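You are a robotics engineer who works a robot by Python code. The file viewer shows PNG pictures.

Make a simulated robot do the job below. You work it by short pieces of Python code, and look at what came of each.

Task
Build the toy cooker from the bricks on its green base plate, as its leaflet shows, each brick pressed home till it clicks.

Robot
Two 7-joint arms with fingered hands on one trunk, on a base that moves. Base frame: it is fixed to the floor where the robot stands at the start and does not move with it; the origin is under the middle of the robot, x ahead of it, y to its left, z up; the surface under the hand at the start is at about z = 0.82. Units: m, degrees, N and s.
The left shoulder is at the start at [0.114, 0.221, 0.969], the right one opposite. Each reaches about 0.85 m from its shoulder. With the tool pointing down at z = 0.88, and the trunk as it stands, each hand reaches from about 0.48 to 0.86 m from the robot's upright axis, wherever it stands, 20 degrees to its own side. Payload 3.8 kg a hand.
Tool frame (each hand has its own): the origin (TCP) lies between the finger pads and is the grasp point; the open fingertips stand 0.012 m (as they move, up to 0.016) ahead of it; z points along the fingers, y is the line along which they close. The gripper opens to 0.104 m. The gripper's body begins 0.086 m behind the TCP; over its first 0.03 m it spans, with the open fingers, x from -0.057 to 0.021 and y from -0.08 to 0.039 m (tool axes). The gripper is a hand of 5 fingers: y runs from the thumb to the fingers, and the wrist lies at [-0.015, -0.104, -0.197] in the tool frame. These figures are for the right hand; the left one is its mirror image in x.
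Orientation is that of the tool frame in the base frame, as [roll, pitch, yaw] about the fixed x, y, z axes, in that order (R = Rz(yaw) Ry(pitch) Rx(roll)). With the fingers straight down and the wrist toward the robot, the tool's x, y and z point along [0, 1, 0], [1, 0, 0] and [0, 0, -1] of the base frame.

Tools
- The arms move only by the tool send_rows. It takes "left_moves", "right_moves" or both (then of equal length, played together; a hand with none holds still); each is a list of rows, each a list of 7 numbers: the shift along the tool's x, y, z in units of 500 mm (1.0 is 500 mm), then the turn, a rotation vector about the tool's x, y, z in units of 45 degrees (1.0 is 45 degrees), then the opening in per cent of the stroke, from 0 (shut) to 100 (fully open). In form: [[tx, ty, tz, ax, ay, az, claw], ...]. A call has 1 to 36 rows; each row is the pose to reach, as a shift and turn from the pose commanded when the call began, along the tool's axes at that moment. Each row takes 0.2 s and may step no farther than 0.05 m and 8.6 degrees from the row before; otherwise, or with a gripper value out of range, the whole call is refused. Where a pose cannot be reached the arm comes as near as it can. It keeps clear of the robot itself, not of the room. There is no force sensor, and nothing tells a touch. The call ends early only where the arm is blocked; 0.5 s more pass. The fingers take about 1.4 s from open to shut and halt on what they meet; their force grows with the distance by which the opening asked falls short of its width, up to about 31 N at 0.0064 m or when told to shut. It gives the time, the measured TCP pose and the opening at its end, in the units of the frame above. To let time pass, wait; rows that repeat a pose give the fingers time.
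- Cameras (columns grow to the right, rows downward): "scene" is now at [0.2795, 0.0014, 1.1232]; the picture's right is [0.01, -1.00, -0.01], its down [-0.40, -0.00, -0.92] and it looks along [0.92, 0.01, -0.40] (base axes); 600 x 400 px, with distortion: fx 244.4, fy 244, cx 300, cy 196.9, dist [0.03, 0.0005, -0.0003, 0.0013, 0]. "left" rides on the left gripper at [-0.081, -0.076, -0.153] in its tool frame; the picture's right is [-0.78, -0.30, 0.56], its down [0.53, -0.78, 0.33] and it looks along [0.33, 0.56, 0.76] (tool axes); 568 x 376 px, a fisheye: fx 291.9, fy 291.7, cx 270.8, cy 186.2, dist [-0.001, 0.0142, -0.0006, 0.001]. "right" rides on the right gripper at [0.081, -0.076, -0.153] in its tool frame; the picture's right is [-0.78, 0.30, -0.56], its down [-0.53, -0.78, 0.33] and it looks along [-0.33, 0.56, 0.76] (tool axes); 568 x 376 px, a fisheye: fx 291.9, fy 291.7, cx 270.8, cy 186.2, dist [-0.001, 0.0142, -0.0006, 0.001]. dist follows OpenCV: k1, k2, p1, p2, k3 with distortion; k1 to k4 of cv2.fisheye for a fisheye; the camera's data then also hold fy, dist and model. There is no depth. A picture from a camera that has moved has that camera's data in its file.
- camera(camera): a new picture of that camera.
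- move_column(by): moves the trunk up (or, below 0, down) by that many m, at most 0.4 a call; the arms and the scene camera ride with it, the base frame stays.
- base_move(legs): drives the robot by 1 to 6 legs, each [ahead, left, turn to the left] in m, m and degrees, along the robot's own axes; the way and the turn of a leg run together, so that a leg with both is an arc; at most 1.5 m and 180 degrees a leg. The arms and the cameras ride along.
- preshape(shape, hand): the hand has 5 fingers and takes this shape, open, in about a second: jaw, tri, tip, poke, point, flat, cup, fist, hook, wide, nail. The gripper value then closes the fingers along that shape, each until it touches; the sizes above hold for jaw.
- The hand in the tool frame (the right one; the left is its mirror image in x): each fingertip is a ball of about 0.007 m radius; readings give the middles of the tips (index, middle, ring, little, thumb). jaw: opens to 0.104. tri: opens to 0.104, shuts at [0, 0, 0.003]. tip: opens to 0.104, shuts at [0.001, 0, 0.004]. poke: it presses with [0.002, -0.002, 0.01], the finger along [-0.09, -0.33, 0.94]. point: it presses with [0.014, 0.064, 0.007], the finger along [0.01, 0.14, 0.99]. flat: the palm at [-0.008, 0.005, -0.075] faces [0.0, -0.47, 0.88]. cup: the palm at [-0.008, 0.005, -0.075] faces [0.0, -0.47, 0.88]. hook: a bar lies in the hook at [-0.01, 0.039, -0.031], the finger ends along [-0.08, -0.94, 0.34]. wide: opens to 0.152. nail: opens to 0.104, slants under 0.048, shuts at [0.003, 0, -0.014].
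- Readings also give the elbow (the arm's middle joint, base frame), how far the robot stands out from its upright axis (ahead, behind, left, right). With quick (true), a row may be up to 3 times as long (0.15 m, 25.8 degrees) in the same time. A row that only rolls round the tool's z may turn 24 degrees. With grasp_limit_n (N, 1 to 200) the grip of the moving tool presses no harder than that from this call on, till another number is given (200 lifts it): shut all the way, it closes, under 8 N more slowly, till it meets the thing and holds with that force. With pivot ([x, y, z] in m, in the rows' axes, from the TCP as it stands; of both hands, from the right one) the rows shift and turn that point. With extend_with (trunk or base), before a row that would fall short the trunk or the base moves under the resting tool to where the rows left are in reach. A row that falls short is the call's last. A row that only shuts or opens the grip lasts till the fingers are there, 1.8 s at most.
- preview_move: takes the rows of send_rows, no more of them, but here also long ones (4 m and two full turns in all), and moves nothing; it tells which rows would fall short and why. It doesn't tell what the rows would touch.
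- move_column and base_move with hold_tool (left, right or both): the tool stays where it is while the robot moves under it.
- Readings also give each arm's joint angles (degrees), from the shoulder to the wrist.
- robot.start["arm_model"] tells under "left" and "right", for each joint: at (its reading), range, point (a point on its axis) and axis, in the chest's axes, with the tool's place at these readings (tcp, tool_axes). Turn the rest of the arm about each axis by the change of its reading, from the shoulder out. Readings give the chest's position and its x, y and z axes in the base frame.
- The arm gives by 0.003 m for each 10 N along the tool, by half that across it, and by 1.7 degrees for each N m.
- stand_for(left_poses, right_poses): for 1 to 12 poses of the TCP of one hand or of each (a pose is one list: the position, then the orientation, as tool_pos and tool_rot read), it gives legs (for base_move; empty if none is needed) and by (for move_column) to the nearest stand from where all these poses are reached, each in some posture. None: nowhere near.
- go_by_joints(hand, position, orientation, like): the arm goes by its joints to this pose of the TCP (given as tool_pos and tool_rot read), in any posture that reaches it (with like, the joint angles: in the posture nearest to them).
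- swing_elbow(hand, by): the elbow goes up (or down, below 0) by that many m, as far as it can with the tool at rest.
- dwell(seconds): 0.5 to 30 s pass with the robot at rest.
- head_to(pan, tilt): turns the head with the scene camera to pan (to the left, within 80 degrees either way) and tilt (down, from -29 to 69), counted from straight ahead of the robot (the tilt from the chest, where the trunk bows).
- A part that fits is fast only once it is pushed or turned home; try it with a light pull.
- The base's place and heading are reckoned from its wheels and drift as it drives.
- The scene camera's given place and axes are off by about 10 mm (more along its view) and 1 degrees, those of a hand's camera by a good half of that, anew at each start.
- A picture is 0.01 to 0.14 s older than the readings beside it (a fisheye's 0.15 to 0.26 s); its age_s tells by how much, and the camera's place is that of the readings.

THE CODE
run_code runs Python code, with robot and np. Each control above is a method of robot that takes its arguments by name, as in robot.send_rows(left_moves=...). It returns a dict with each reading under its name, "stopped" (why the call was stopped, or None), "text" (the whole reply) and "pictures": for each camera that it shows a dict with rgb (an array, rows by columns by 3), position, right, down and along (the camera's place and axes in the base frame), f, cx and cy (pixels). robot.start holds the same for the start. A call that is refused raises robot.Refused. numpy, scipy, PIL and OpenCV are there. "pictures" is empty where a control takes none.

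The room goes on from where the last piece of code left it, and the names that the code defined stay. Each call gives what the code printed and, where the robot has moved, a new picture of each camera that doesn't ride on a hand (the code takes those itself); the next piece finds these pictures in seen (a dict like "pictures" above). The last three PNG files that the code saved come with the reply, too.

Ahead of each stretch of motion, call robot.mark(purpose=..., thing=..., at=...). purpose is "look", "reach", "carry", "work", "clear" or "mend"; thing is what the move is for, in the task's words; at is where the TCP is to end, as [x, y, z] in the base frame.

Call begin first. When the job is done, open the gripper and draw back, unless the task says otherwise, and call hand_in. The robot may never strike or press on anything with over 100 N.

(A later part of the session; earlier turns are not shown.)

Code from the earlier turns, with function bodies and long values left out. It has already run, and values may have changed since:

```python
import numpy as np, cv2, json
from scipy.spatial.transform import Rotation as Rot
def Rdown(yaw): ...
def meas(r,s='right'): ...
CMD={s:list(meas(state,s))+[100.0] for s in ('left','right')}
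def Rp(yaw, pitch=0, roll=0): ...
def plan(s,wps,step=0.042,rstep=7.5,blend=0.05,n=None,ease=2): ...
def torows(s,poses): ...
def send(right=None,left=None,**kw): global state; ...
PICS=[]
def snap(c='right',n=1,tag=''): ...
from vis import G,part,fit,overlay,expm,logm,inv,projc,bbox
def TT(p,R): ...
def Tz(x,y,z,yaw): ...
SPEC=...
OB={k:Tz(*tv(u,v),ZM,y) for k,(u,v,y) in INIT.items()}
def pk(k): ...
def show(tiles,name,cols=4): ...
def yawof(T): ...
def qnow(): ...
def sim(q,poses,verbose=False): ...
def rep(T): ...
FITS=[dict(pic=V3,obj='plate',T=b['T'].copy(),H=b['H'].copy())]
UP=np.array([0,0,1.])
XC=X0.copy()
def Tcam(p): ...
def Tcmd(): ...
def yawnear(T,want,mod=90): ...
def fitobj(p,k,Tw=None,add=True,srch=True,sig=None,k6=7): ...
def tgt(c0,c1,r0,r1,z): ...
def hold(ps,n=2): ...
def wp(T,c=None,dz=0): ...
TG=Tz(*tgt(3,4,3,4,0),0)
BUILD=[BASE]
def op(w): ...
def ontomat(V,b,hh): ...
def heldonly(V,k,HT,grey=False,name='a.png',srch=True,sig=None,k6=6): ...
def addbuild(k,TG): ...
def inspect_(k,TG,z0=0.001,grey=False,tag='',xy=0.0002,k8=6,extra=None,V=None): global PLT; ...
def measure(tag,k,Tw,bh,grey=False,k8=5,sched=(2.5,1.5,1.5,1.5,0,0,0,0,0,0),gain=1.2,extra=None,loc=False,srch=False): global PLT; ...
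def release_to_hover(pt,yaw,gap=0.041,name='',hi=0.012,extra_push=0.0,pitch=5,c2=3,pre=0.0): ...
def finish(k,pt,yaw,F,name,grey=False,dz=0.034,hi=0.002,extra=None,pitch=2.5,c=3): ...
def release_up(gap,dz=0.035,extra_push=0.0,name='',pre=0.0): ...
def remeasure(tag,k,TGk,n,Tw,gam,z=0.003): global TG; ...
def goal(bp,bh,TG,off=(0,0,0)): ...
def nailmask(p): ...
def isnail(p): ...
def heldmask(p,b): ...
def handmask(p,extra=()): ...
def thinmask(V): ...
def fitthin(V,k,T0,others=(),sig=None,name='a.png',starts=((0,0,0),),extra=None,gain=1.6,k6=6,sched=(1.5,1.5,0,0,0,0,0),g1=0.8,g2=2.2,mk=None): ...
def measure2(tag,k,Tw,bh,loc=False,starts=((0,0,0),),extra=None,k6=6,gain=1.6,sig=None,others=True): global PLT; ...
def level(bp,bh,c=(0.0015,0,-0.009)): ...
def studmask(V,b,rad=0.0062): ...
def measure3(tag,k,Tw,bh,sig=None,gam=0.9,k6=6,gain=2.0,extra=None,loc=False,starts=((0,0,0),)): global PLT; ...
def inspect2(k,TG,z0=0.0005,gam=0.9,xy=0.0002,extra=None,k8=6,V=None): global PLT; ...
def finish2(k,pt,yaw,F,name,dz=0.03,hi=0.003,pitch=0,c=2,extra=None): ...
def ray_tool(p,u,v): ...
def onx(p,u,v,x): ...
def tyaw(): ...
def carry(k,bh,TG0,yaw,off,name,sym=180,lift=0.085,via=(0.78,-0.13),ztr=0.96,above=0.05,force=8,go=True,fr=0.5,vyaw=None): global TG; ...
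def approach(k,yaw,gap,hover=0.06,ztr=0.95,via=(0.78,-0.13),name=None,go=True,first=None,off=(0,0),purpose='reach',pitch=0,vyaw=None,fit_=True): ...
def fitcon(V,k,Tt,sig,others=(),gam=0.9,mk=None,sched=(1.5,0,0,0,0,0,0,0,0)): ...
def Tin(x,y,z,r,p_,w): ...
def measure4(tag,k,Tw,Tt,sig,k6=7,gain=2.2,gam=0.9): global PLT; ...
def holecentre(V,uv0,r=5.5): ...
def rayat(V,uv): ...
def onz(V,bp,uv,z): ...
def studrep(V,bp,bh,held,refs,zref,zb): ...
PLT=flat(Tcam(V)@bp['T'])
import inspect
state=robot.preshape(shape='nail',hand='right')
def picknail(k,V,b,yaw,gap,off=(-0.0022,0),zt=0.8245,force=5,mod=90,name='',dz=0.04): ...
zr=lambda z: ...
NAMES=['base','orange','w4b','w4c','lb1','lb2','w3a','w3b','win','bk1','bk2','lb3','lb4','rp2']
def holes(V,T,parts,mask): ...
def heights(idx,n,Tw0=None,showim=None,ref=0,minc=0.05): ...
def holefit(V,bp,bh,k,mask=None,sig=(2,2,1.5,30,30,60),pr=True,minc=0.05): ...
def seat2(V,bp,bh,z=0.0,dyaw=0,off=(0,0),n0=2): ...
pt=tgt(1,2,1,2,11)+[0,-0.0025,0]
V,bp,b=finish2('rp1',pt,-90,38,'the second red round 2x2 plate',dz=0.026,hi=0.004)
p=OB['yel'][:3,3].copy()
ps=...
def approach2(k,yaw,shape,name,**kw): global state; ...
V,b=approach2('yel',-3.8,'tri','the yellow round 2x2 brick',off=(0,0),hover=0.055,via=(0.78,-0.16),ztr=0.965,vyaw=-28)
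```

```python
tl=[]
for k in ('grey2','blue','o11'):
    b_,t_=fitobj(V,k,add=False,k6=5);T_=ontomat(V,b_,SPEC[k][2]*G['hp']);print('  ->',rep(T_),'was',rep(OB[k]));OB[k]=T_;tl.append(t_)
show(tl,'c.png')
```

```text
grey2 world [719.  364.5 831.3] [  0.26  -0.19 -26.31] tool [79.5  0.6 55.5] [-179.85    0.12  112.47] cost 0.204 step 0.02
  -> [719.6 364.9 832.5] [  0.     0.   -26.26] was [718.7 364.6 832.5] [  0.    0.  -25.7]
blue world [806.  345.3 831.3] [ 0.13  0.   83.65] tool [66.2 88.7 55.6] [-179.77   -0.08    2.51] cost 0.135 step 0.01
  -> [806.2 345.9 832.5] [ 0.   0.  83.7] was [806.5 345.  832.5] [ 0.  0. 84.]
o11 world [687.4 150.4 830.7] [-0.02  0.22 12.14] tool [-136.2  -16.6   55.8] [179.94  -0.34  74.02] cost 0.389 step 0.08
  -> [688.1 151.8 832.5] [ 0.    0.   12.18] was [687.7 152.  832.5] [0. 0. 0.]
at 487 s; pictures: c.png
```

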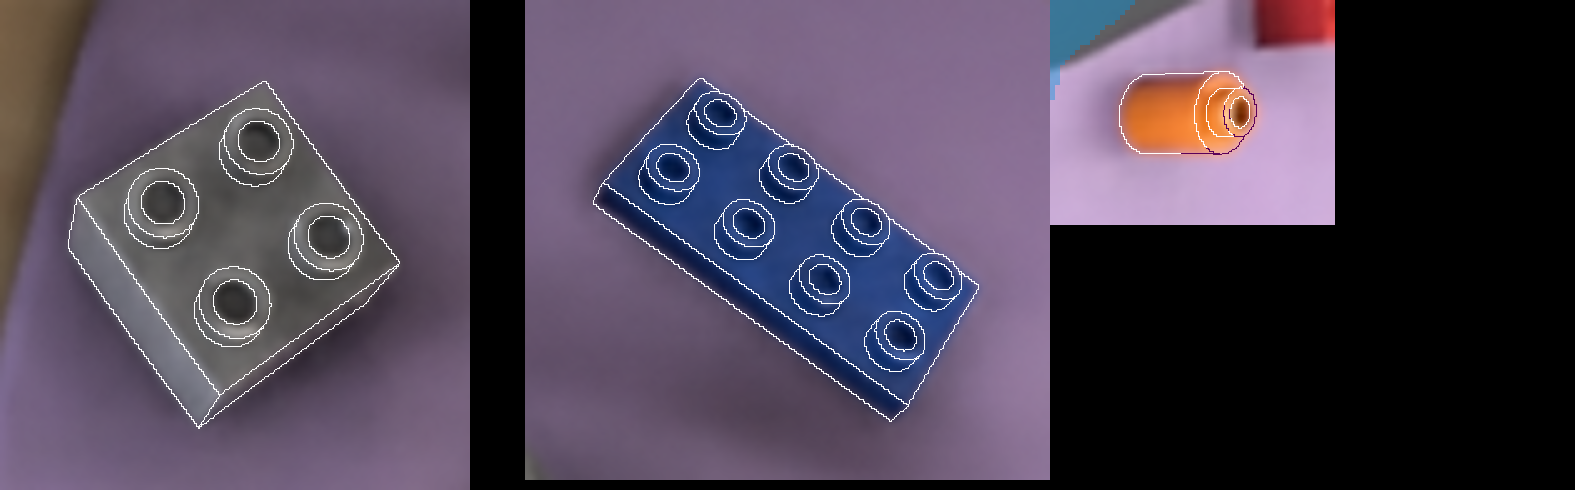

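```python
def pick2(k,V,b,yaw,gap,hgt,force=8,off=(0,0.001),mod=90,dz=0.035,grey=False,shift=(0,-0.003,0.002),name='',pre=0.02,pitch=0,fit_=True):
    T=ontomat(V,b,SPEC[k][2]*G['hp']);y=yawnear(T,yaw,mod) if mod else yaw;R=Rp(y,pitch);pg=T[:3,3]+hgt*UP+Rdown(y)@np.r_[off,0];print('grasp at',pg,round(y,1));c=op(gap)
    ps=plan('right',[(pg+pre*UP,R,min(CMD['right'][2],c+14)),(pg,R,c)],step=0.02,blend=0.015)
    r=send(ps+[ps[-1]]+[(pg,R,0)]*3,grasp_limit_n=force);print(np.array(r['right_fingertips'])[[0,1,4]].tolist())
    HT=inv(XC)@TT(shift,np.eye(3))@inv(Tcmd())@T
    for f in FITS:
        if f['obj']==k:f['obj']=k+'_old'
    robot.mark(purpose='carry',thing=name or k,at=[float(x) for x in PLT[:3,3]+0.09*UP])
    r=send(hold([(pg+UP*z,R,0) for z in (0.004,0.011,0.021,dz-0.004,dz)],2))
    Vl=snap(n=3,tag=k+' lifted');print(Vl['tips'][[0,1,4]].tolist())
    return Vl,(heldonly(Vl,k,HT,grey=grey,k6=5) if fit_ else dict(T=HT,parts=pk(k)))
Vl,bh=pick2('yel',V,b,-3.8,0.042,hgt=0.0175,force=8,name='the yellow round 2x2 brick')
carry('yel',bh,Tz(*tgt(1,2,1,2,11),0),yawof(PLT),off=(0,-0.003,0.013),name='',sym=90,via=(0.79,-0.20),lift=0.06,ztr=0.975,above=0.02,force=8,vyaw=-28,go=False)
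```

```text
grasp at [0.7153 0.2858 0.85  ] -3.7
right t 491.9 pos [0.7165 0.285  0.8511] err mm [ 1.2 -0.8  1.1] rot err [-0.01 -0.2  -0.16] w 0.0247 elbow [0.6195, -0.0444, 1.0852] q [98.1, 2.9, -95.4, 72.2, 52.4, -91.5, 102.4]
[[0.0087, 0.0158, 0.0038], [-0.0091, 0.0172, 0.0033], [-0.0002, -0.0237, 0.0028]]
right t 493.4 pos [0.7157 0.2859 0.8864] err mm [0.4 0.1 1.4] rot err [-0.01 -0.2  -0.16] w 0.022 elbow [0.6215, -0.0522, 1.1001] q [100.6, 3.4, -92.7, 73.1, 53.8, -94.4, 100.4]
[[0.0093, 0.0162, 0.0045], [-0.0074, 0.0174, 0.0039], [-0.0002, -0.0237, 0.0028]]
held yel tool [-2.2 -1.  20.3] [178.99   0.38  88.07] cost 0.406 sd [ 0.31  0.29  0.49  8.4  10.63  7.63] step [-0.01 -0.    0.   -0.14 -0.05 -0.29]
25 bad 0 minelbow 1.095 margin 2 end elbow [ 0.421 -0.486  1.095] q [ 106  113  -89  116   55 -108  106]
every row is in reach
at 493 s; pictures: scene, a.png
```

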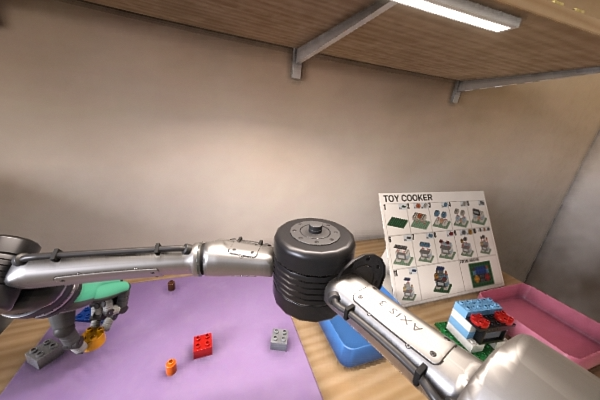

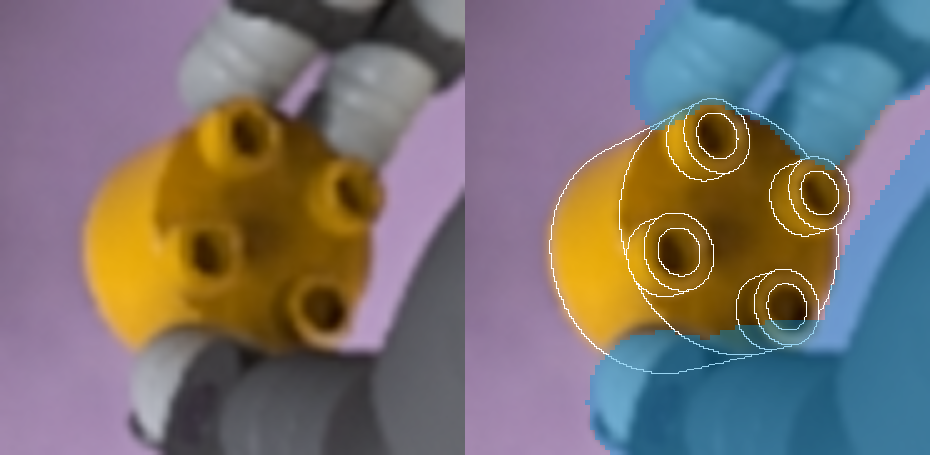

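```python
r=carry('yel',bh,Tz(*tgt(1,2,1,2,11),0),yawof(PLT),off=(0,-0.003,0.013),name='the yellow round 2x2 brick',sym=90,via=(0.79,-0.20),lift=0.06,ztr=0.975,above=0.02,force=8,vyaw=-28)
V,bp,bh=measure('yel over','yel',PLT,bh,loc=True);o=holefit(V,bp,bh,'yel')
```

```text
25 bad 0 minelbow 1.095 margin 2 end elbow [ 0.421 -0.486  1.095] q [ 106  113  -89  116   55 -108  106]
every row is in reach
right t 498.7 pos [ 0.7498 -0.4462  0.9324] err mm [1.1 0.5 1. ] rot err [ 0.39  0.05 -0.03] w 0.0231 elbow [0.4192, -0.4882, 1.1065] q [97.7, 113.1, -82.2, 115.3, 58.3, -105.2, 106.9]
build world [ 770.5 -473.7  827.7] [  0.16   0.32 -80.57] cost 0.296 sd [0.05 0.05 0.11 0.7  0.66 0.59] step [-0.01  0.    0.    0.03  0.08 -0.01]
held yel tool [-1.  -1.4 19.3] [-179.88   -1.19   89.34] cost 0.472 sd [ 0.44  0.35  0.7  11.52 13.11 10.78] step [ 0.01  0.05  0.06  0.74 -1.5   0.97]
REL (plate axes) [-0.5 -1.6 14. ] [ 0.88  1.62 -1.31]
HOLES n 27 1 REL [ 0.1 -1.6 12.9] [ 0.9   1.77 -1.26] per mm higher [-0.48  0.52] res [ 0. -0.]
at 499 s; pictures: scene, b.png
```

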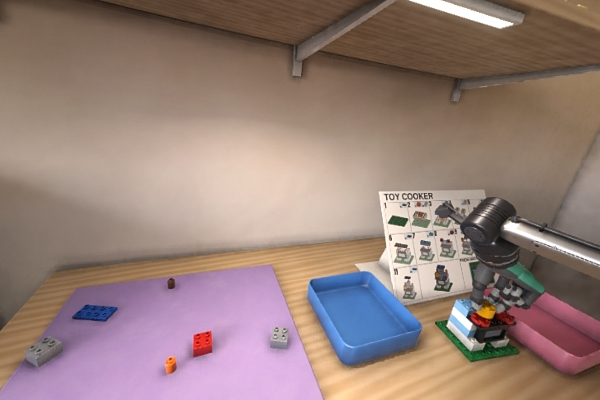

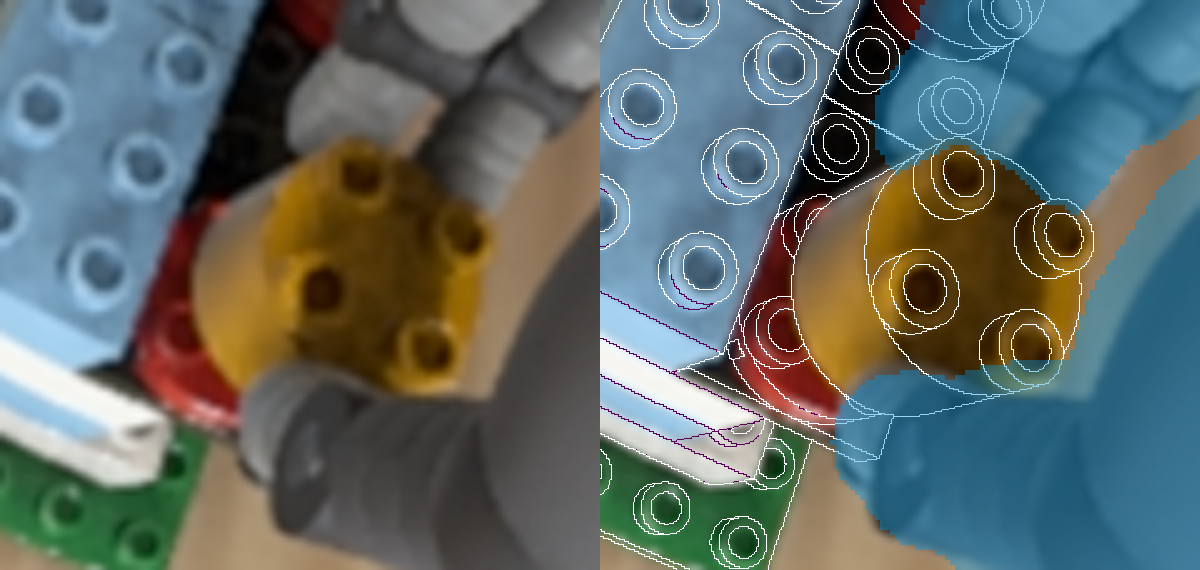

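```python
src=inspect.getsource(holefit).replace("def holefit(V,bp,bh,k,mask=None,","def holefit(V,bp,bh,k,mask=None,free=False,").replace("holes(V,bh['T'],pk(k),mk)","holes(V,bh['T'],pk(k),mk&False if free else mk)")
exec(src)
o=holefit(V,bp,bh,'yel',free=True)
bm=dict(bh);Ta=XC@bh['T'];Tb_=XC@o[1]['T'];print(rep(Ta),rep(XC@bp['T']@inv(o[0]['T'])@o[1]['T']))
Tn=TT([-0.0013,-0.0013,0.0196],Rot.from_euler('xyz',[179.6,-0.6,88.9],degrees=True).as_matrix());bm['T']=inv(XC)@Tn
BT=np.array([-0.00035,0.0006,0])
Tg=goal(bp,bm,TG,(0,-0.001,0.0058));Tp=goal(bp,bm,TG,(0,-0.002,0.008));Tw=Tcam(V)@bp['T'];c=0
send(hold(plan('right',[wp(Tp,c)],step=0.006,rstep=3,ease=1)+[(Tg[:3,3],Tg[:3,:3],c)]))
V,bp,bh=measure('yel near','yel',Tw,bm);o=holefit(V,bp,bh,'yel',free=True)
```

```text
HOLES n 27 4 REL [-0.9 -1.3 15.1] [-0.53  1.79 -1.35] per mm higher [-0.48  0.52] res [-0.01 -0.52 -0.03  0.13 -0.08  0.1   0.14 -0.02]
[-1.  -1.4 19.3] [-179.88   -1.19   89.34] [-0.7 -1.8 18.2] [178.71  -1.36  89.38]
right t 499.7 pos [ 0.7505 -0.4465  0.9243] err mm [1.1 0.7 0.8] rot err [-0.08  0.04  0.07] w 0.0231 elbow [0.4201, -0.4851, 1.1079] q [96.6, 113.1, -83.2, 116.1, 56.8, -104.1, 107.2]
build world [ 770.4 -474.5  827.9] [  0.01   0.3  -80.56] cost 0.322 sd [0.05 0.05 0.1  0.69 0.66 0.58] step [-0.    0.    0.    0.05 -0.01  0.03]
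held yel tool [-1.4 -0.8 20.1] [-179.93   -0.42   89.15] cost 0.524 sd [ 0.47  0.42  0.79 12.48 14.28 10.96] step [-0.02  0.03  0.06 -0.56 -0.63  1.57]
REL (plate axes) [ 0.4 -1.8  5.4] [ 0.59 -0.51  0.01]
HOLES n 25 4 REL [-0.3 -1.3  7. ] [-0.94  0.18 -0.03] per mm higher [-0.53  0.52] res [-0.08 -0.65  0.    0.14 -0.03  0.07  0.1   0.  ]
at 500 s; pictures: scene, b.png
```

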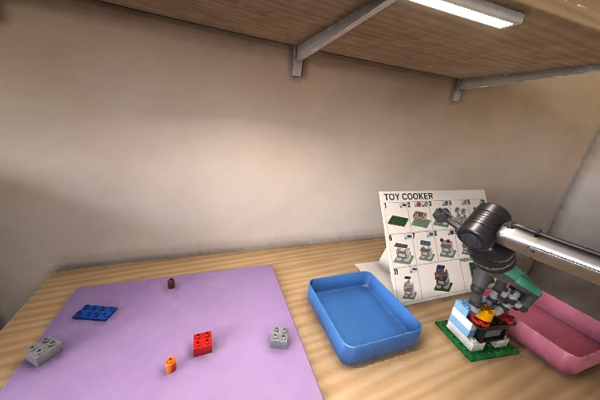

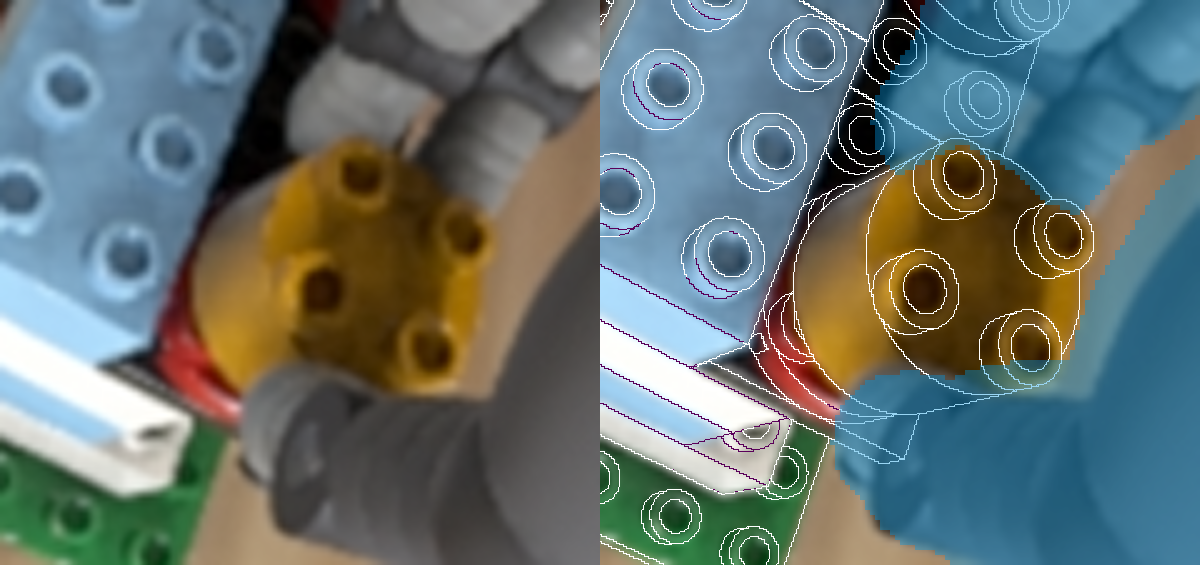

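```python
BT=np.array([-0.00045,0.0006,0])
robot.mark(purpose='work',thing='set the yellow round 2x2 brick on its studs',at=[float(x) for x in goal(bp,bh,TG,(0,0,0))[:3,3]])
bm=dict(bh);Tt=XC@bh['T'];Tt[:3,:3]=Tn[:3,:3];bm['T']=inv(XC)@Tt
Tw=seat2(V,bp,bm,z=-0.001)
V,bp,bh=measure('yel seat','yel',Tw,bm);o=holefit(V,bp,bh,'yel',free=True)
```

```text
right t 501.6 pos [ 0.7511 -0.4473  0.9202] err mm [ 0.3 -0.1  3.1] rot err [ 0.05 -0.36 -0.06] w 0.0235 elbow [0.4189, -0.4834, 1.1107] q [96.4, 112.9, -83.6, 115.6, 57.0, -103.3, 108.1]
build world [ 770.3 -474.5  827.6] [ -0.05   0.39 -80.58] cost 0.315 sd [0.04 0.05 0.1  0.69 0.65 0.58] step [ 0.   -0.   -0.   -0.05 -0.08 -0.03]
held yel tool [ 0.6 -1.4 17.9] [-175.04   -0.45   89.14] cost 0.469 sd [ 0.44  0.44  0.69 12.01 12.57  9.73] step [ 0.03 -0.01 -0.03  0.22 -0.21  0.26]
REL (plate axes) [-0.1  1.6  3.8] [ 5.78 -0.18 -0.62]
HOLES n 24 4 REL [-0.8  2.   5.3] [ 4.16  0.63 -1.12] per mm higher [-0.51  0.53] res [-0.04 -0.21 -0.03  0.07 -0.05  0.02  0.12  0.06]
at 502 s; pictures: scene, b.png
```

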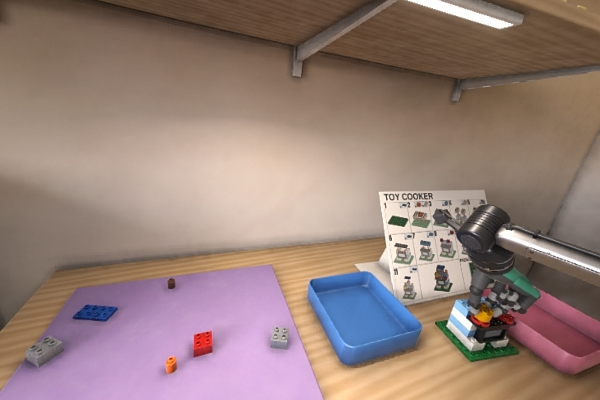

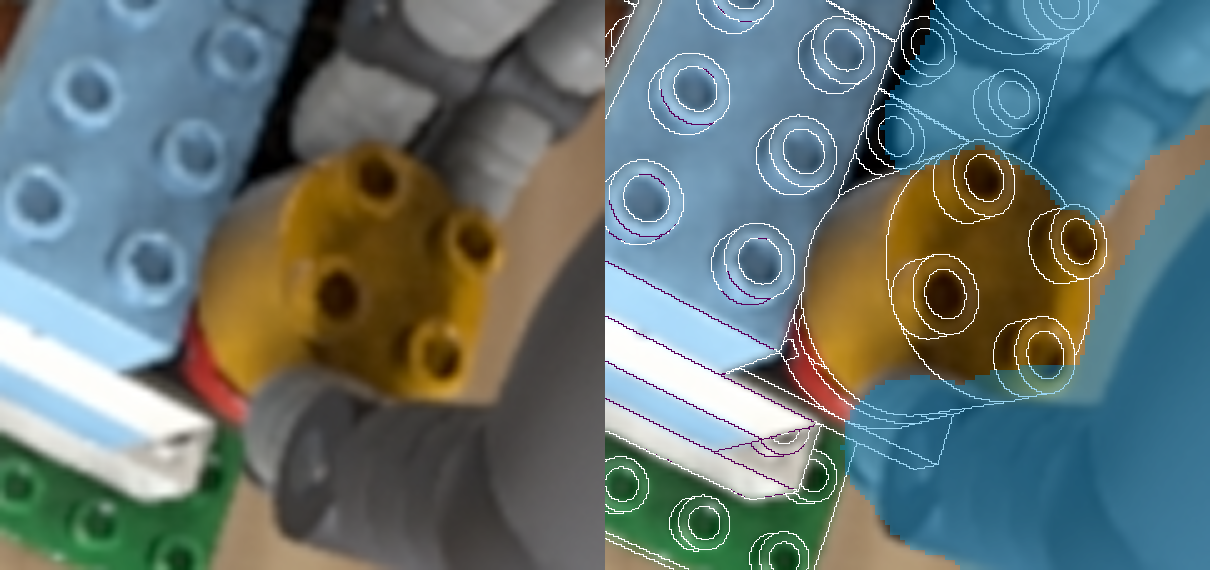

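```python
p,R,c=CMD['right'];ey=PLT[:3,1];Tw=Tcam(V)@bp['T']
robot.mark(purpose='mend',thing='the yellow round 2x2 brick, off the edge of the wall',at=[float(x) for x in p+UP*0.005-ey*0.002])
send(hold([(p+UP*0.002,R,c),(p+UP*0.0042,R,c),(p+UP*0.005-ey*0.001,R,c),(p+UP*0.005-ey*0.0022,R,c)]))
V,bp,bh=measure('yel up','yel',Tw,bh);o=holefit(V,bp,bh,'yel',free=True)
```

```text
right t 502.9 pos [ 0.749  -0.4483  0.9213] err mm [ 0.4 -0.8 -0.8] rot err [ 0.13 -0.15 -0.06] w 0.0229 elbow [0.419, -0.4853, 1.1116] q [96.4, 113.4, -83.2, 116.0, 57.3, -103.7, 107.6]
build world [ 770.5 -472.9  827.2] [  0.03   0.4  -80.56] cost 0.325 sd [0.04 0.05 0.1  0.67 0.64 0.56] step [-0.   -0.    0.01 -0.04 -0.13 -0.01]
held yel tool [-0.8 -0.8 19.7] [-177.81   -0.49   89.31] cost 0.533 sd [ 0.48  0.46  0.79 13.57 14.84 12.06] step [-0.09  0.07  0.22 -4.81 -1.72  0.15]
REL (plate axes) [ 0.9 -2.3  4.1] [ 2.83 -0.02 -0.69]
HOLES n 25 4 REL [ 0.6 -2.7  5.2] [-0.56  0.2  -0.62] per mm higher [-0.51  0.52] res [-0.05 -0.46  0.03  0.2  -0.05  0.17  0.07 -0.1 ]
at 503 s; pictures: scene, b.png
```

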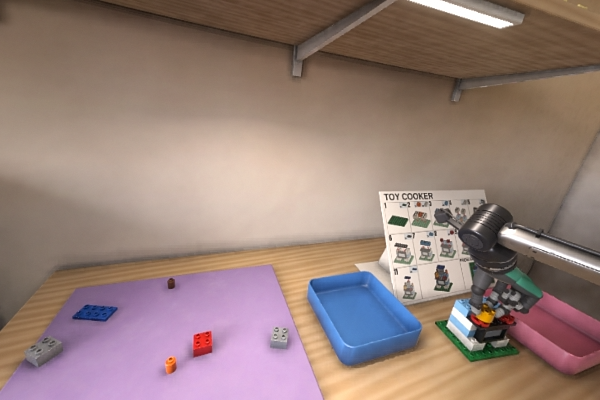

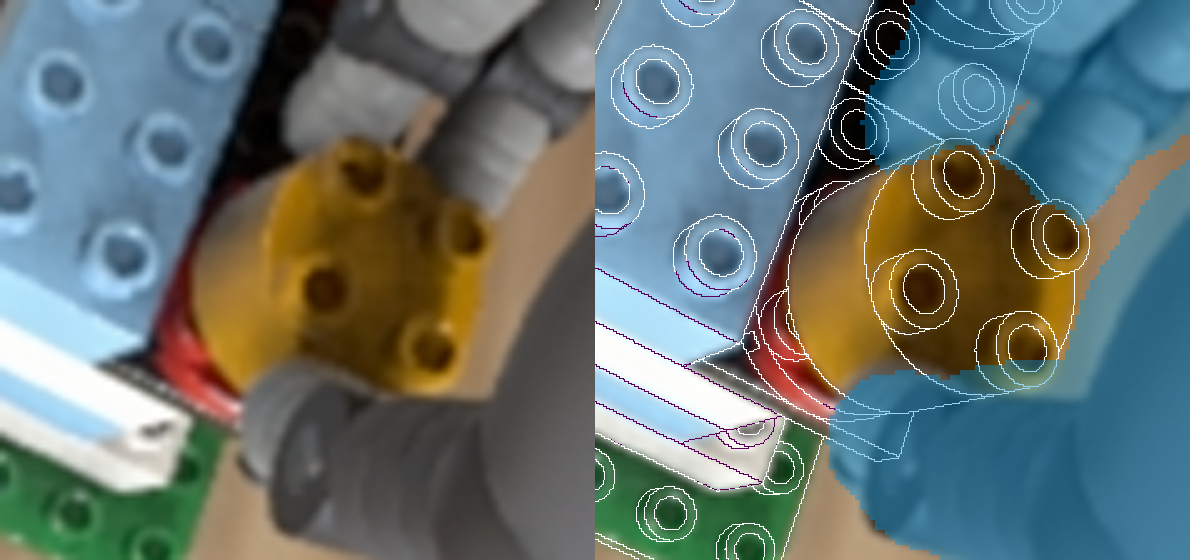

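```python
p,R,c=CMD['right'];ey=PLT[:3,1];ex_=PLT[:3,0];Tw=Tcam(V)@bp['T']
R2=Rot.from_rotvec([0,0,np.radians(0.5)]).as_matrix()@R
p1=p+ey*0.0022-ex_*0.0003-UP*0.0004
robot.mark(purpose='work',thing='set the yellow round 2x2 brick on its studs',at=[float(x) for x in p1-UP*0.005])
send(hold([(p-UP*0.0004,R2,c),((p+p1)/2-UP*0.0002,R2,c),(p1,R2,c),(p1,R2,c)]+[(p1-UP*z,R2,c) for z in (0.001,0.0025,0.004,0.005)]))
bm=dict(bh,T=inv(XC)@Tn)
V,bp,bh=measure('yel seat2','yel',Tw,bm);o=holefit(V,bp,bh,'yel',free=True)
```

```text
right t 505.0 pos [ 0.7505 -0.4469  0.9184] err mm [-0.3 -0.   1.7] rot err [ 0.03 -0.16 -0.16] w 0.0233 elbow [0.4201, -0.4865, 1.1111] q [96.0, 113.1, -83.6, 115.7, 57.1, -102.9, 107.8]
build world [ 771.  -472.7  826.3] [  0.1    0.39 -80.2 ] cost 0.341 sd [0.04 0.05 0.1  0.67 0.65 0.57] step [-0.    0.    0.    0.02 -0.07  0.01]
held yel tool [-0.5 -1.6 18.4] [-175.78    0.85   87.59] cost 0.534 sd [ 0.45  0.5   0.76 15.37 13.53 12.39] step [-0.01 -0.03 -0.02 -0.92  0.46 -0.18]
REL (plate axes) [0.8 0.4 1.5] [ 4.9  -1.43  0.99]
HOLES n 25 4 REL [-0.4  1.4  4.6] [ 1.92 -1.22  0.16] per mm higher [-0.51  0.53] res [-0.13 -0.15  0.08  0.03  0.02  0.01  0.02  0.09]
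at 505 s; pictures: scene, b.png
```

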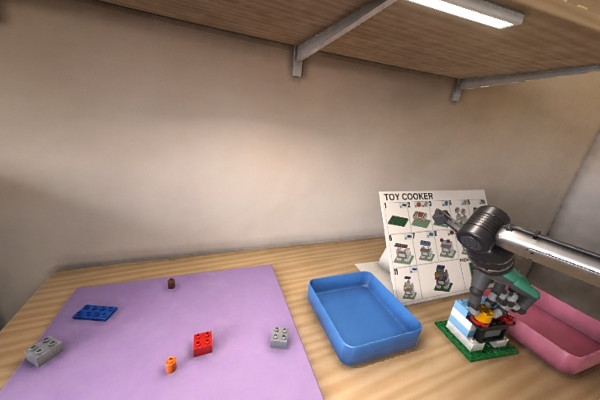

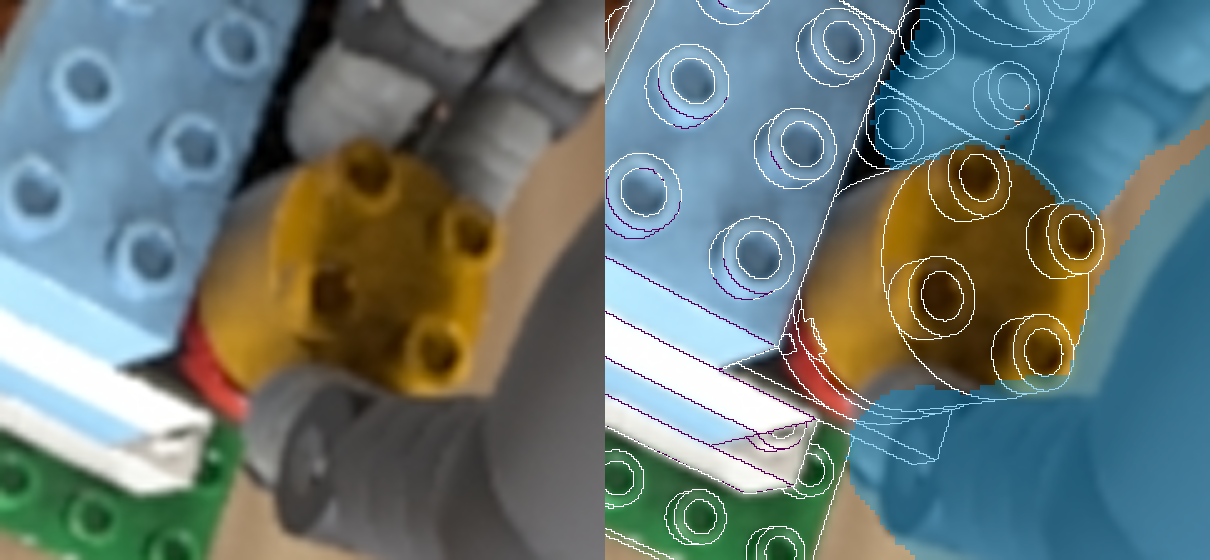

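```python
b0_=dict(bh,T=o[0]['T']@TT([0,0,0.003],np.eye(3))@TG)
for sg in ((0.05,0.05,3,1,1,1),(0.2,0.2,3,40,40,20)):
    o2=holefit(V,o[0],b0_,'yel',free=True,sig=sg)
roi=[205,150,310,250];show(list(overlay(V,[o2[0],b0_],roi,8,None,1.5)),'b.png')
```

```text
HOLES n 25 4 REL [-0.  -0.   3.2] [ 0.02 -0.01 -0.02] per mm higher [-0.51  0.53] res [ 0.2  -0.58 -0.   -0.29 -0.09 -0.1  -0.2   0.28]
HOLES n 25 4 REL [0.1 0.1 3.4] [ 0.22 -0.75 -0.13] per mm higher [-0.51  0.53] res [ 0.1  -0.28 -0.08 -0.06  0.05  0.11 -0.03  0.41]
at 505 s; pictures: b.png
```

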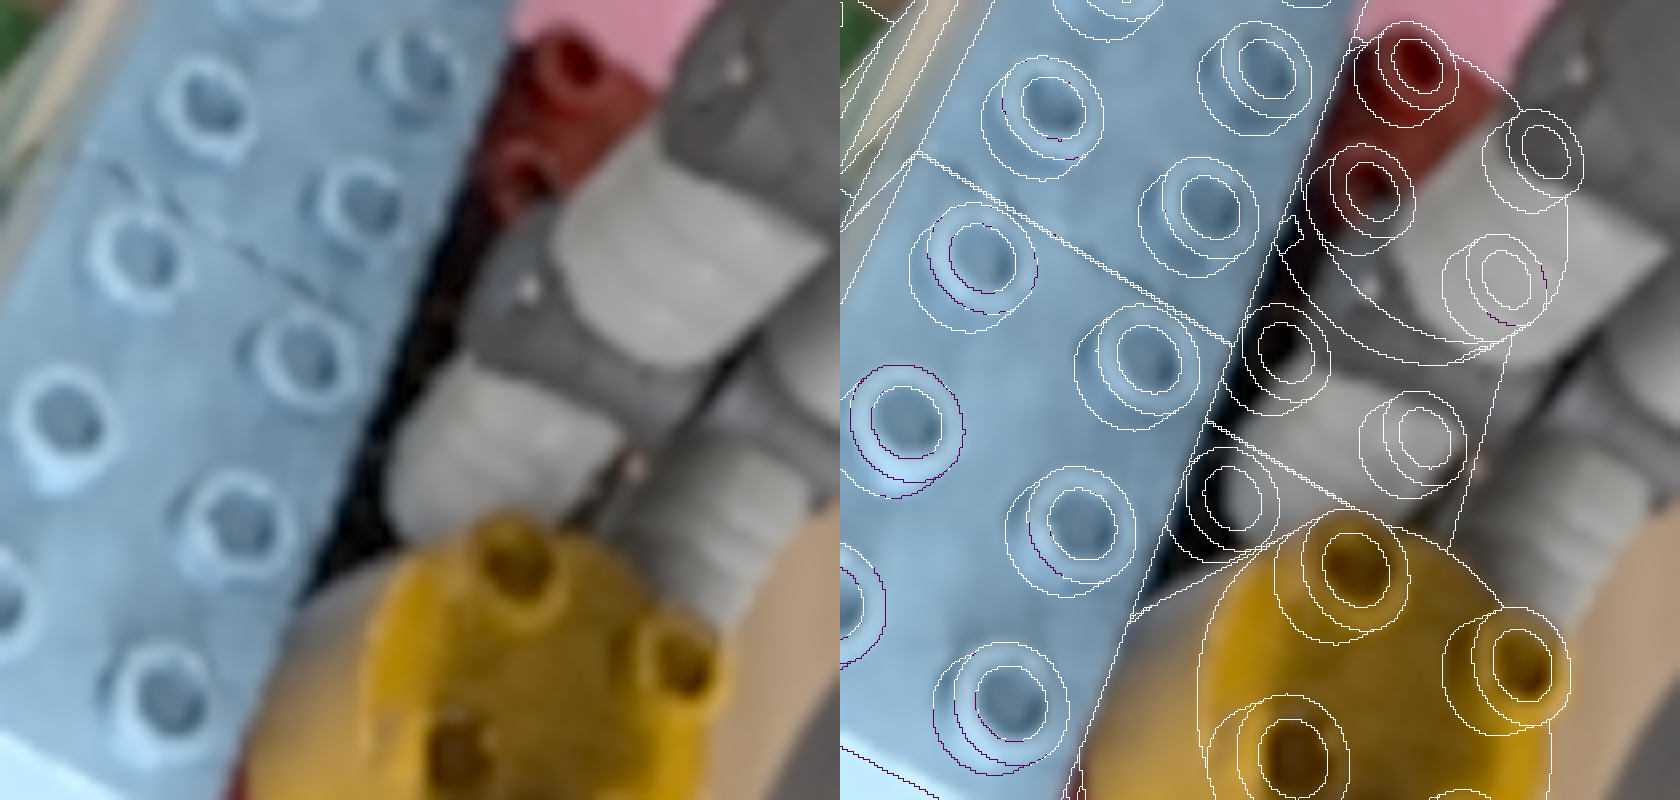

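```python
CONT=0.0075;pt=tgt(1,2,1,2,14)+[0,-0.0003,0]
r=release_to_hover(pt,-90,gap=0.041,name='the yellow round 2x2 brick',pitch=4.5,c2=3,hi=0.016,extra_push=0.002)
V,bp,b=inspect_('yel',TG,0.003,xy=0.0006);o=holefit(V,bp,b,'yel',sig=(0.3,0.3,3,20,20,20))
```

```text
right t 509.3 pos [ 0.75   -0.4437  0.9437] err mm [0.5 0.3 0.1] rot err [ 0.23 -0.16 -0.39] w 0.0089 elbow [0.4274, -0.4814, 1.1121] q [95.0, 112.1, -79.6, 117.6, 54.9, -107.5, 106.4]
build world [ 770.7 -472.6  827.2] [  0.14   0.43 -80.15] cost 0.304 sd [0.06 0.06 0.12 0.78 0.75 0.67] step [-0.    0.   -0.    0.02  0.05 -0.02]
PLACED yel [-0.4  0.1  2.5] [1.32 1.77 0.11] cost 0.534 sd [ 0.3   0.31  0.63 10.24 10.72  4.61]
corner gaps mm [([-48.0, -32.0], 2.6), ([-48.0, -0.0], 3.3), ([-16.0, -32.0], 1.6), ([-16.0, -0.0], 2.4)]
HOLES n 28 2 REL [ 0.3 -0.1  1.9] [ 1.27 -0.44  0.63] per mm higher [-0.54  0.46] res [ 0.05 -0.06 -0.06  0.04]
at 509 s; pictures: scene, b.png
```

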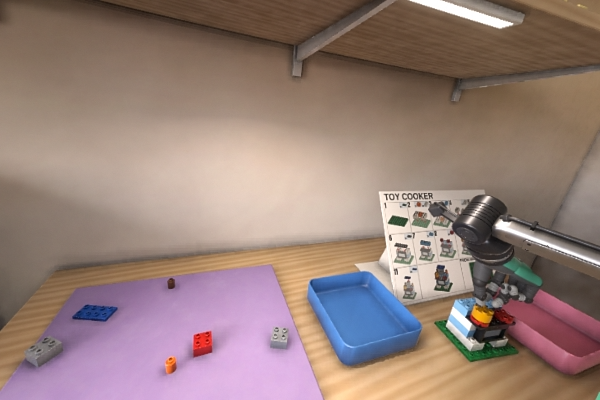

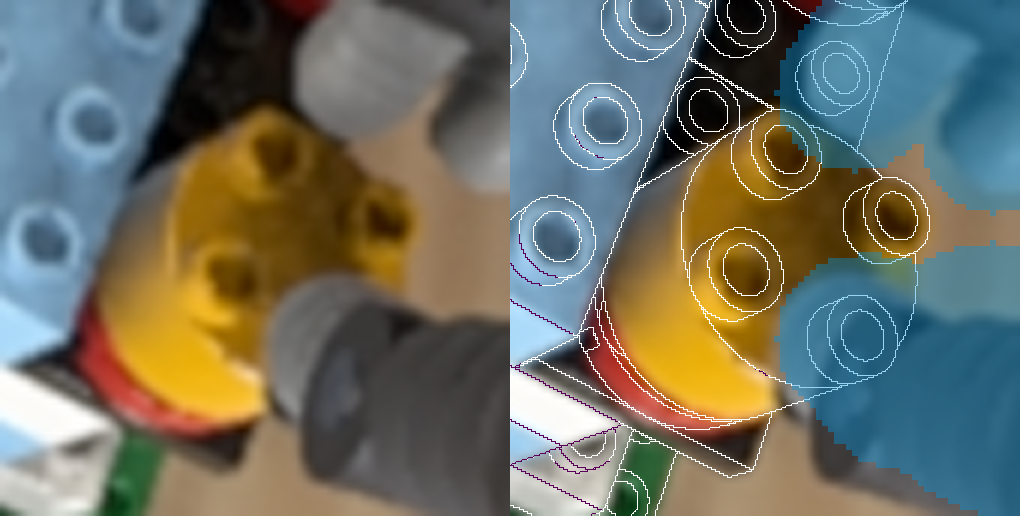

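```python
V,bp,b=finish('yel',pt,-90,42,'the yellow round 2x2 brick',pitch=4.5,hi=0.003,dz=0.03)
o=holefit(V,bp,b,'yel',sig=(0.1,0.1,3,10,10,10))
addbuild('yel',TG);NAMES.append('yel');PLT[2,3]=0.8277;o=heights(len(PICS)-1,len(BUILD))
```

```text
right t 511.4 pos [ 0.7496 -0.444   0.9304] err mm [ 0.5 -0.1 14.5] rot err [-0.62 -1.12 -0.26] w 0.0048 elbow [0.4258, -0.4823, 1.1139] q [93.5, 112.5, -81.6, 118.2, 53.3, -104.9, 108.8]
press: tcp over nominal contact mm [ 0.5 -0.1  1.9] [[0.0087, 0.0078, 0.0025], [-0.0083, 0.0067, 0.0031], [-0.0003, -0.0106, 0.0025]]
right t 513.1 pos [ 0.7505 -0.4437  0.9603] err mm [ 0.9  0.3 -0.1] rot err [0.1  0.02 0.15] w 0.0021 elbow [0.4293, -0.4827, 1.1117] q [97.3, 111.7, -78.7, 117.2, 54.7, -109.9, 103.9]
build world [ 771.4 -476.   827.6] [  0.19   0.46 -79.55] cost 0.338 sd [0.06 0.07 0.14 0.89 0.86 0.74] step [-0.    0.   -0.    0.02  0.02  0.02]
PLACED yel [-0.1 -0.  -0.4] [-0.03  0.22  0.08] cost 0.505 sd [0.17 0.16 0.49 8.97 9.85 4.25]
corner gaps mm [([-48.0, -32.0], -0.3), ([-48.0, -0.0], -0.3), ([-16.0, -32.0], -0.4), ([-16.0, -0.0], -0.4)]
HOLES n 27 2 REL [ 0.6 -0.1 -1.4] [0.36 0.16 0.25] per mm higher [-0.5   0.41] res [-0.02 -0.16 -0.02  0.05]
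174 yel  yaw -80 ref base 13 | bk2(1) -1.47±0.70 lb3(6) -0.89±0.43 lb4(6) -0.85±0.59 rp2(2) -0.52±0.46 yel(2) -1.24±0.63 rms 0.19
at 513 s; pictures: scene, b.png
```

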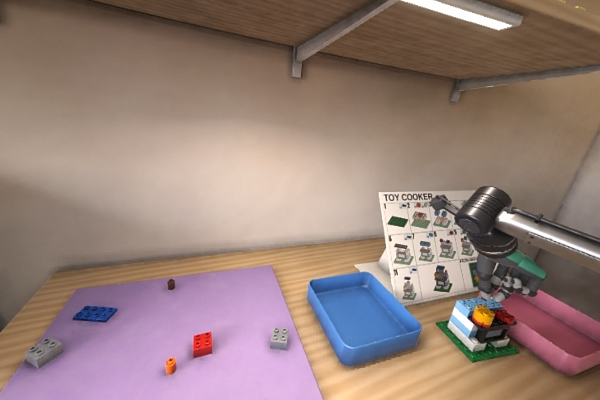

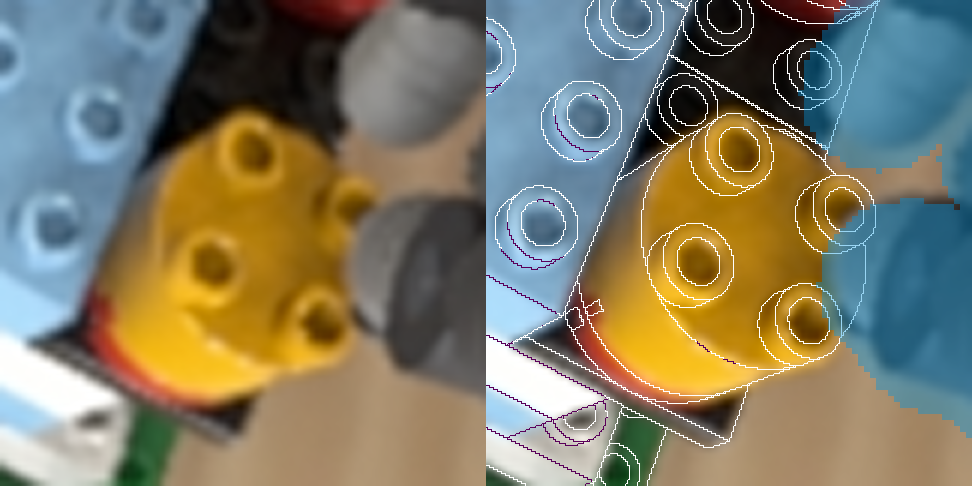

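```python
V,b=approach('grey1',-7.6,0.046,name='the first grey 2x2 brick',off=(0,0.001),hover=0.055,via=(0.76,-0.22),ztr=0.965,vyaw=-35)
print(V['tips'][[0,1,4]])
```

```text
16 bad 0 minelbow 1.083 margin 5 end elbow [ 0.612 -0.359  1.083] q [ 92  66 -84 130  49 -96  96]
every row is in reach
right t 516.4 pos [ 0.7428 -0.0286  0.8882] err mm [1.4 0.9 0.7] rot err [ 0.09 -0.11 -0.1 ] w 0.045 elbow [0.6112, -0.3579, 1.0849] q [93.4, 66.6, -84.5, 130.2, 49.7, -95.7, 96.6]
grey1 world [741.  -29.3 831.8] [-0.25 -0.31 -8.1 ] tool [-0.7 -1.2 56. ] [179.59   0.37  90.39] cost 0.193 step 0.01
[[ 0.009   0.0307  0.0047]
 [-0.009   0.0309  0.0036]
 [ 0.     -0.0315  0.0025]]
at 516 s; pictures: scene, a.png
```

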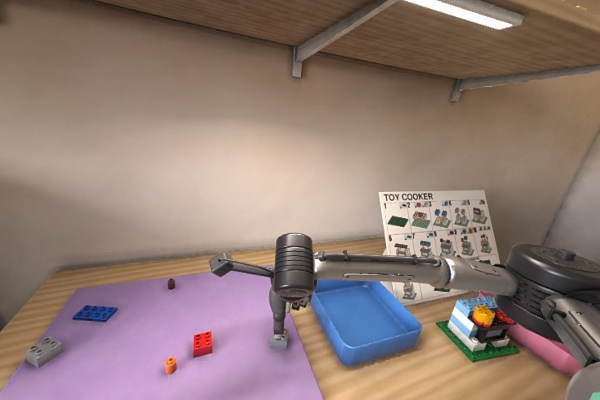

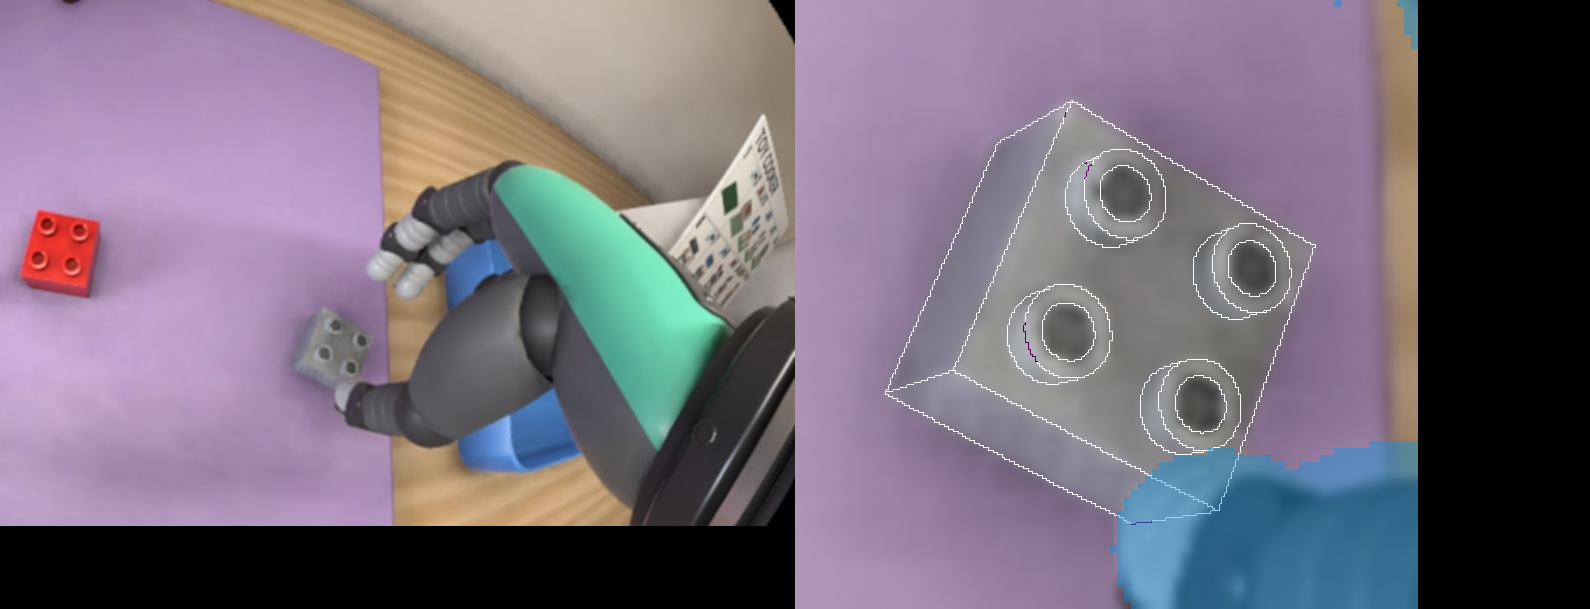

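```python
Vl,bh=pick2('grey1',V,b,-8,0.042,hgt=0.0155,force=9,name='the first grey 2x2 brick')
carry('grey1',bh,Tz(*tgt(3,4,3,4,12),0),yawof(PLT)+90,off=(0,0,0.014),name='',sym=90,via=(0.78,-0.22),lift=0.06,ztr=0.975,above=0.015,force=9,go=False)
```

```text
grasp at [ 0.7409 -0.0295  0.848 ] -8.0
right t 519.3 pos [ 0.7417 -0.0293  0.8474] err mm [ 0.8  0.2 -0.6] rot err [ 0.18 -0.13  0.28] w 0.0287 elbow [0.6121, -0.3584, 1.07] q [88.8, 66.2, -87.2, 129.6, 44.0, -92.4, 99.1]
[[0.0084, 0.0212, 0.0032], [-0.0083, 0.0213, 0.0038], [0.0008, -0.0211, 0.0034]]
right t 520.8 pos [ 0.7417 -0.0286  0.8829] err mm [ 0.8  0.9 -0.1] rot err [ 0.18 -0.13  0.28] w 0.0286 elbow [0.6111, -0.3576, 1.0821] q [92.2, 66.6, -84.8, 130.2, 48.6, -95.1, 97.0]
[[0.0097, 0.0211, 0.0031], [-0.0083, 0.0213, 0.0038], [0.0008, -0.0211, 0.0034]]
held grey1 tool [-0.3  0.1 14.2] [179.58   0.17  90.86] cost 0.276 sd [0.37 0.32 0.52 8.45 8.73 5.57] step [ 0.03 -0.03 -0.15  0.87  1.57 -0.11]
17 bad 0 minelbow 1.087 margin 10 end elbow [ 0.362 -0.491  1.093] q [106 124 -87  99  95 -60 -11]
every row is in reach
at 521 s; pictures: scene, a.png
```

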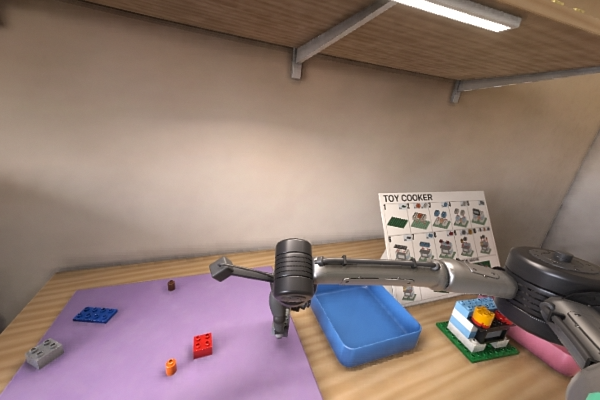

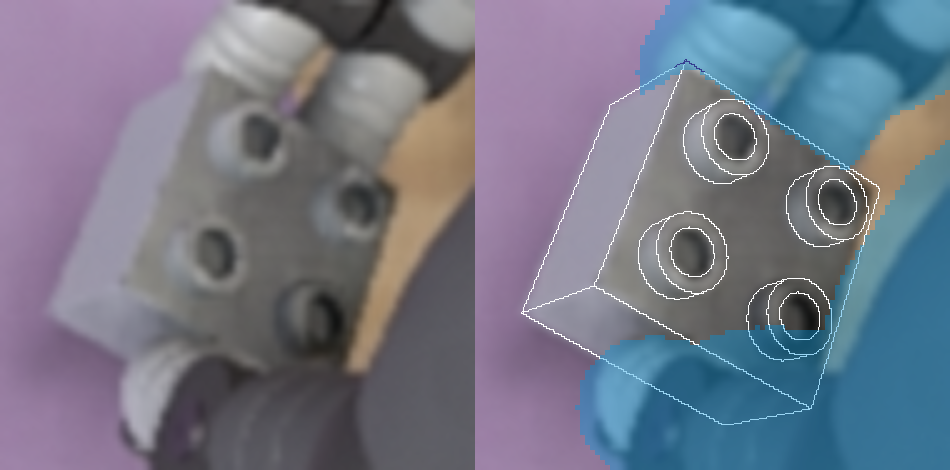

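```python
r=carry('grey1',bh,Tz(*tgt(3,4,3,4,12),0),yawof(PLT)+90,off=(0,0,0.012),name='the first grey 2x2 brick',sym=90,via=(0.78,-0.22),lift=0.06,ztr=0.975,above=0.015,force=9)
V,bp,bh=measure('grey1 over','grey1',PLT,bh,loc=True);o=holefit(V,bp,bh,'grey1',free=True)
```

```text
17 bad 0 minelbow 1.087 margin 10 end elbow [ 0.361 -0.491  1.093] q [106 124 -88  99  95 -60 -11]
every row is in reach
right t 524.4 pos [ 0.7872 -0.4736  0.9296] err mm [ 0.1 -0.7 -1.1] rot err [-0.01 -0.06 -0.2 ] w 0.0286 elbow [0.3624, -0.4907, 1.0922] q [107.7, 124.3, -89.2, 98.8, 93.9, -60.6, -10.5]
build world [ 770.2 -477.6  828.9] [ -0.15  -0.14 -79.67] cost 0.361 sd [0.04 0.05 0.12 0.65 0.54 0.58] step [-0.   -0.    0.   -0.02 -0.   -0.01]
held grey1 tool [-0.5  0.4 15.3] [-179.47   -0.32   90.73] cost 0.284 sd [0.37 0.23 0.48 5.73 7.91 4.39] step [ 0.02 -0.01 -0.04  0.4  -0.04  0.31]
REL (plate axes) [-0.7  0.4 10. ] [-0.41  1.09  0.01]
HOLES n 25 4 REL [-1.2 -0.1 10.1] [-1.19  0.98  0.17] per mm higher [-0.51 -0.55] res [-0.07 -0.11 -0.    0.04  0.04 -0.    0.03  0.06]
at 524 s; pictures: scene, b.png
```

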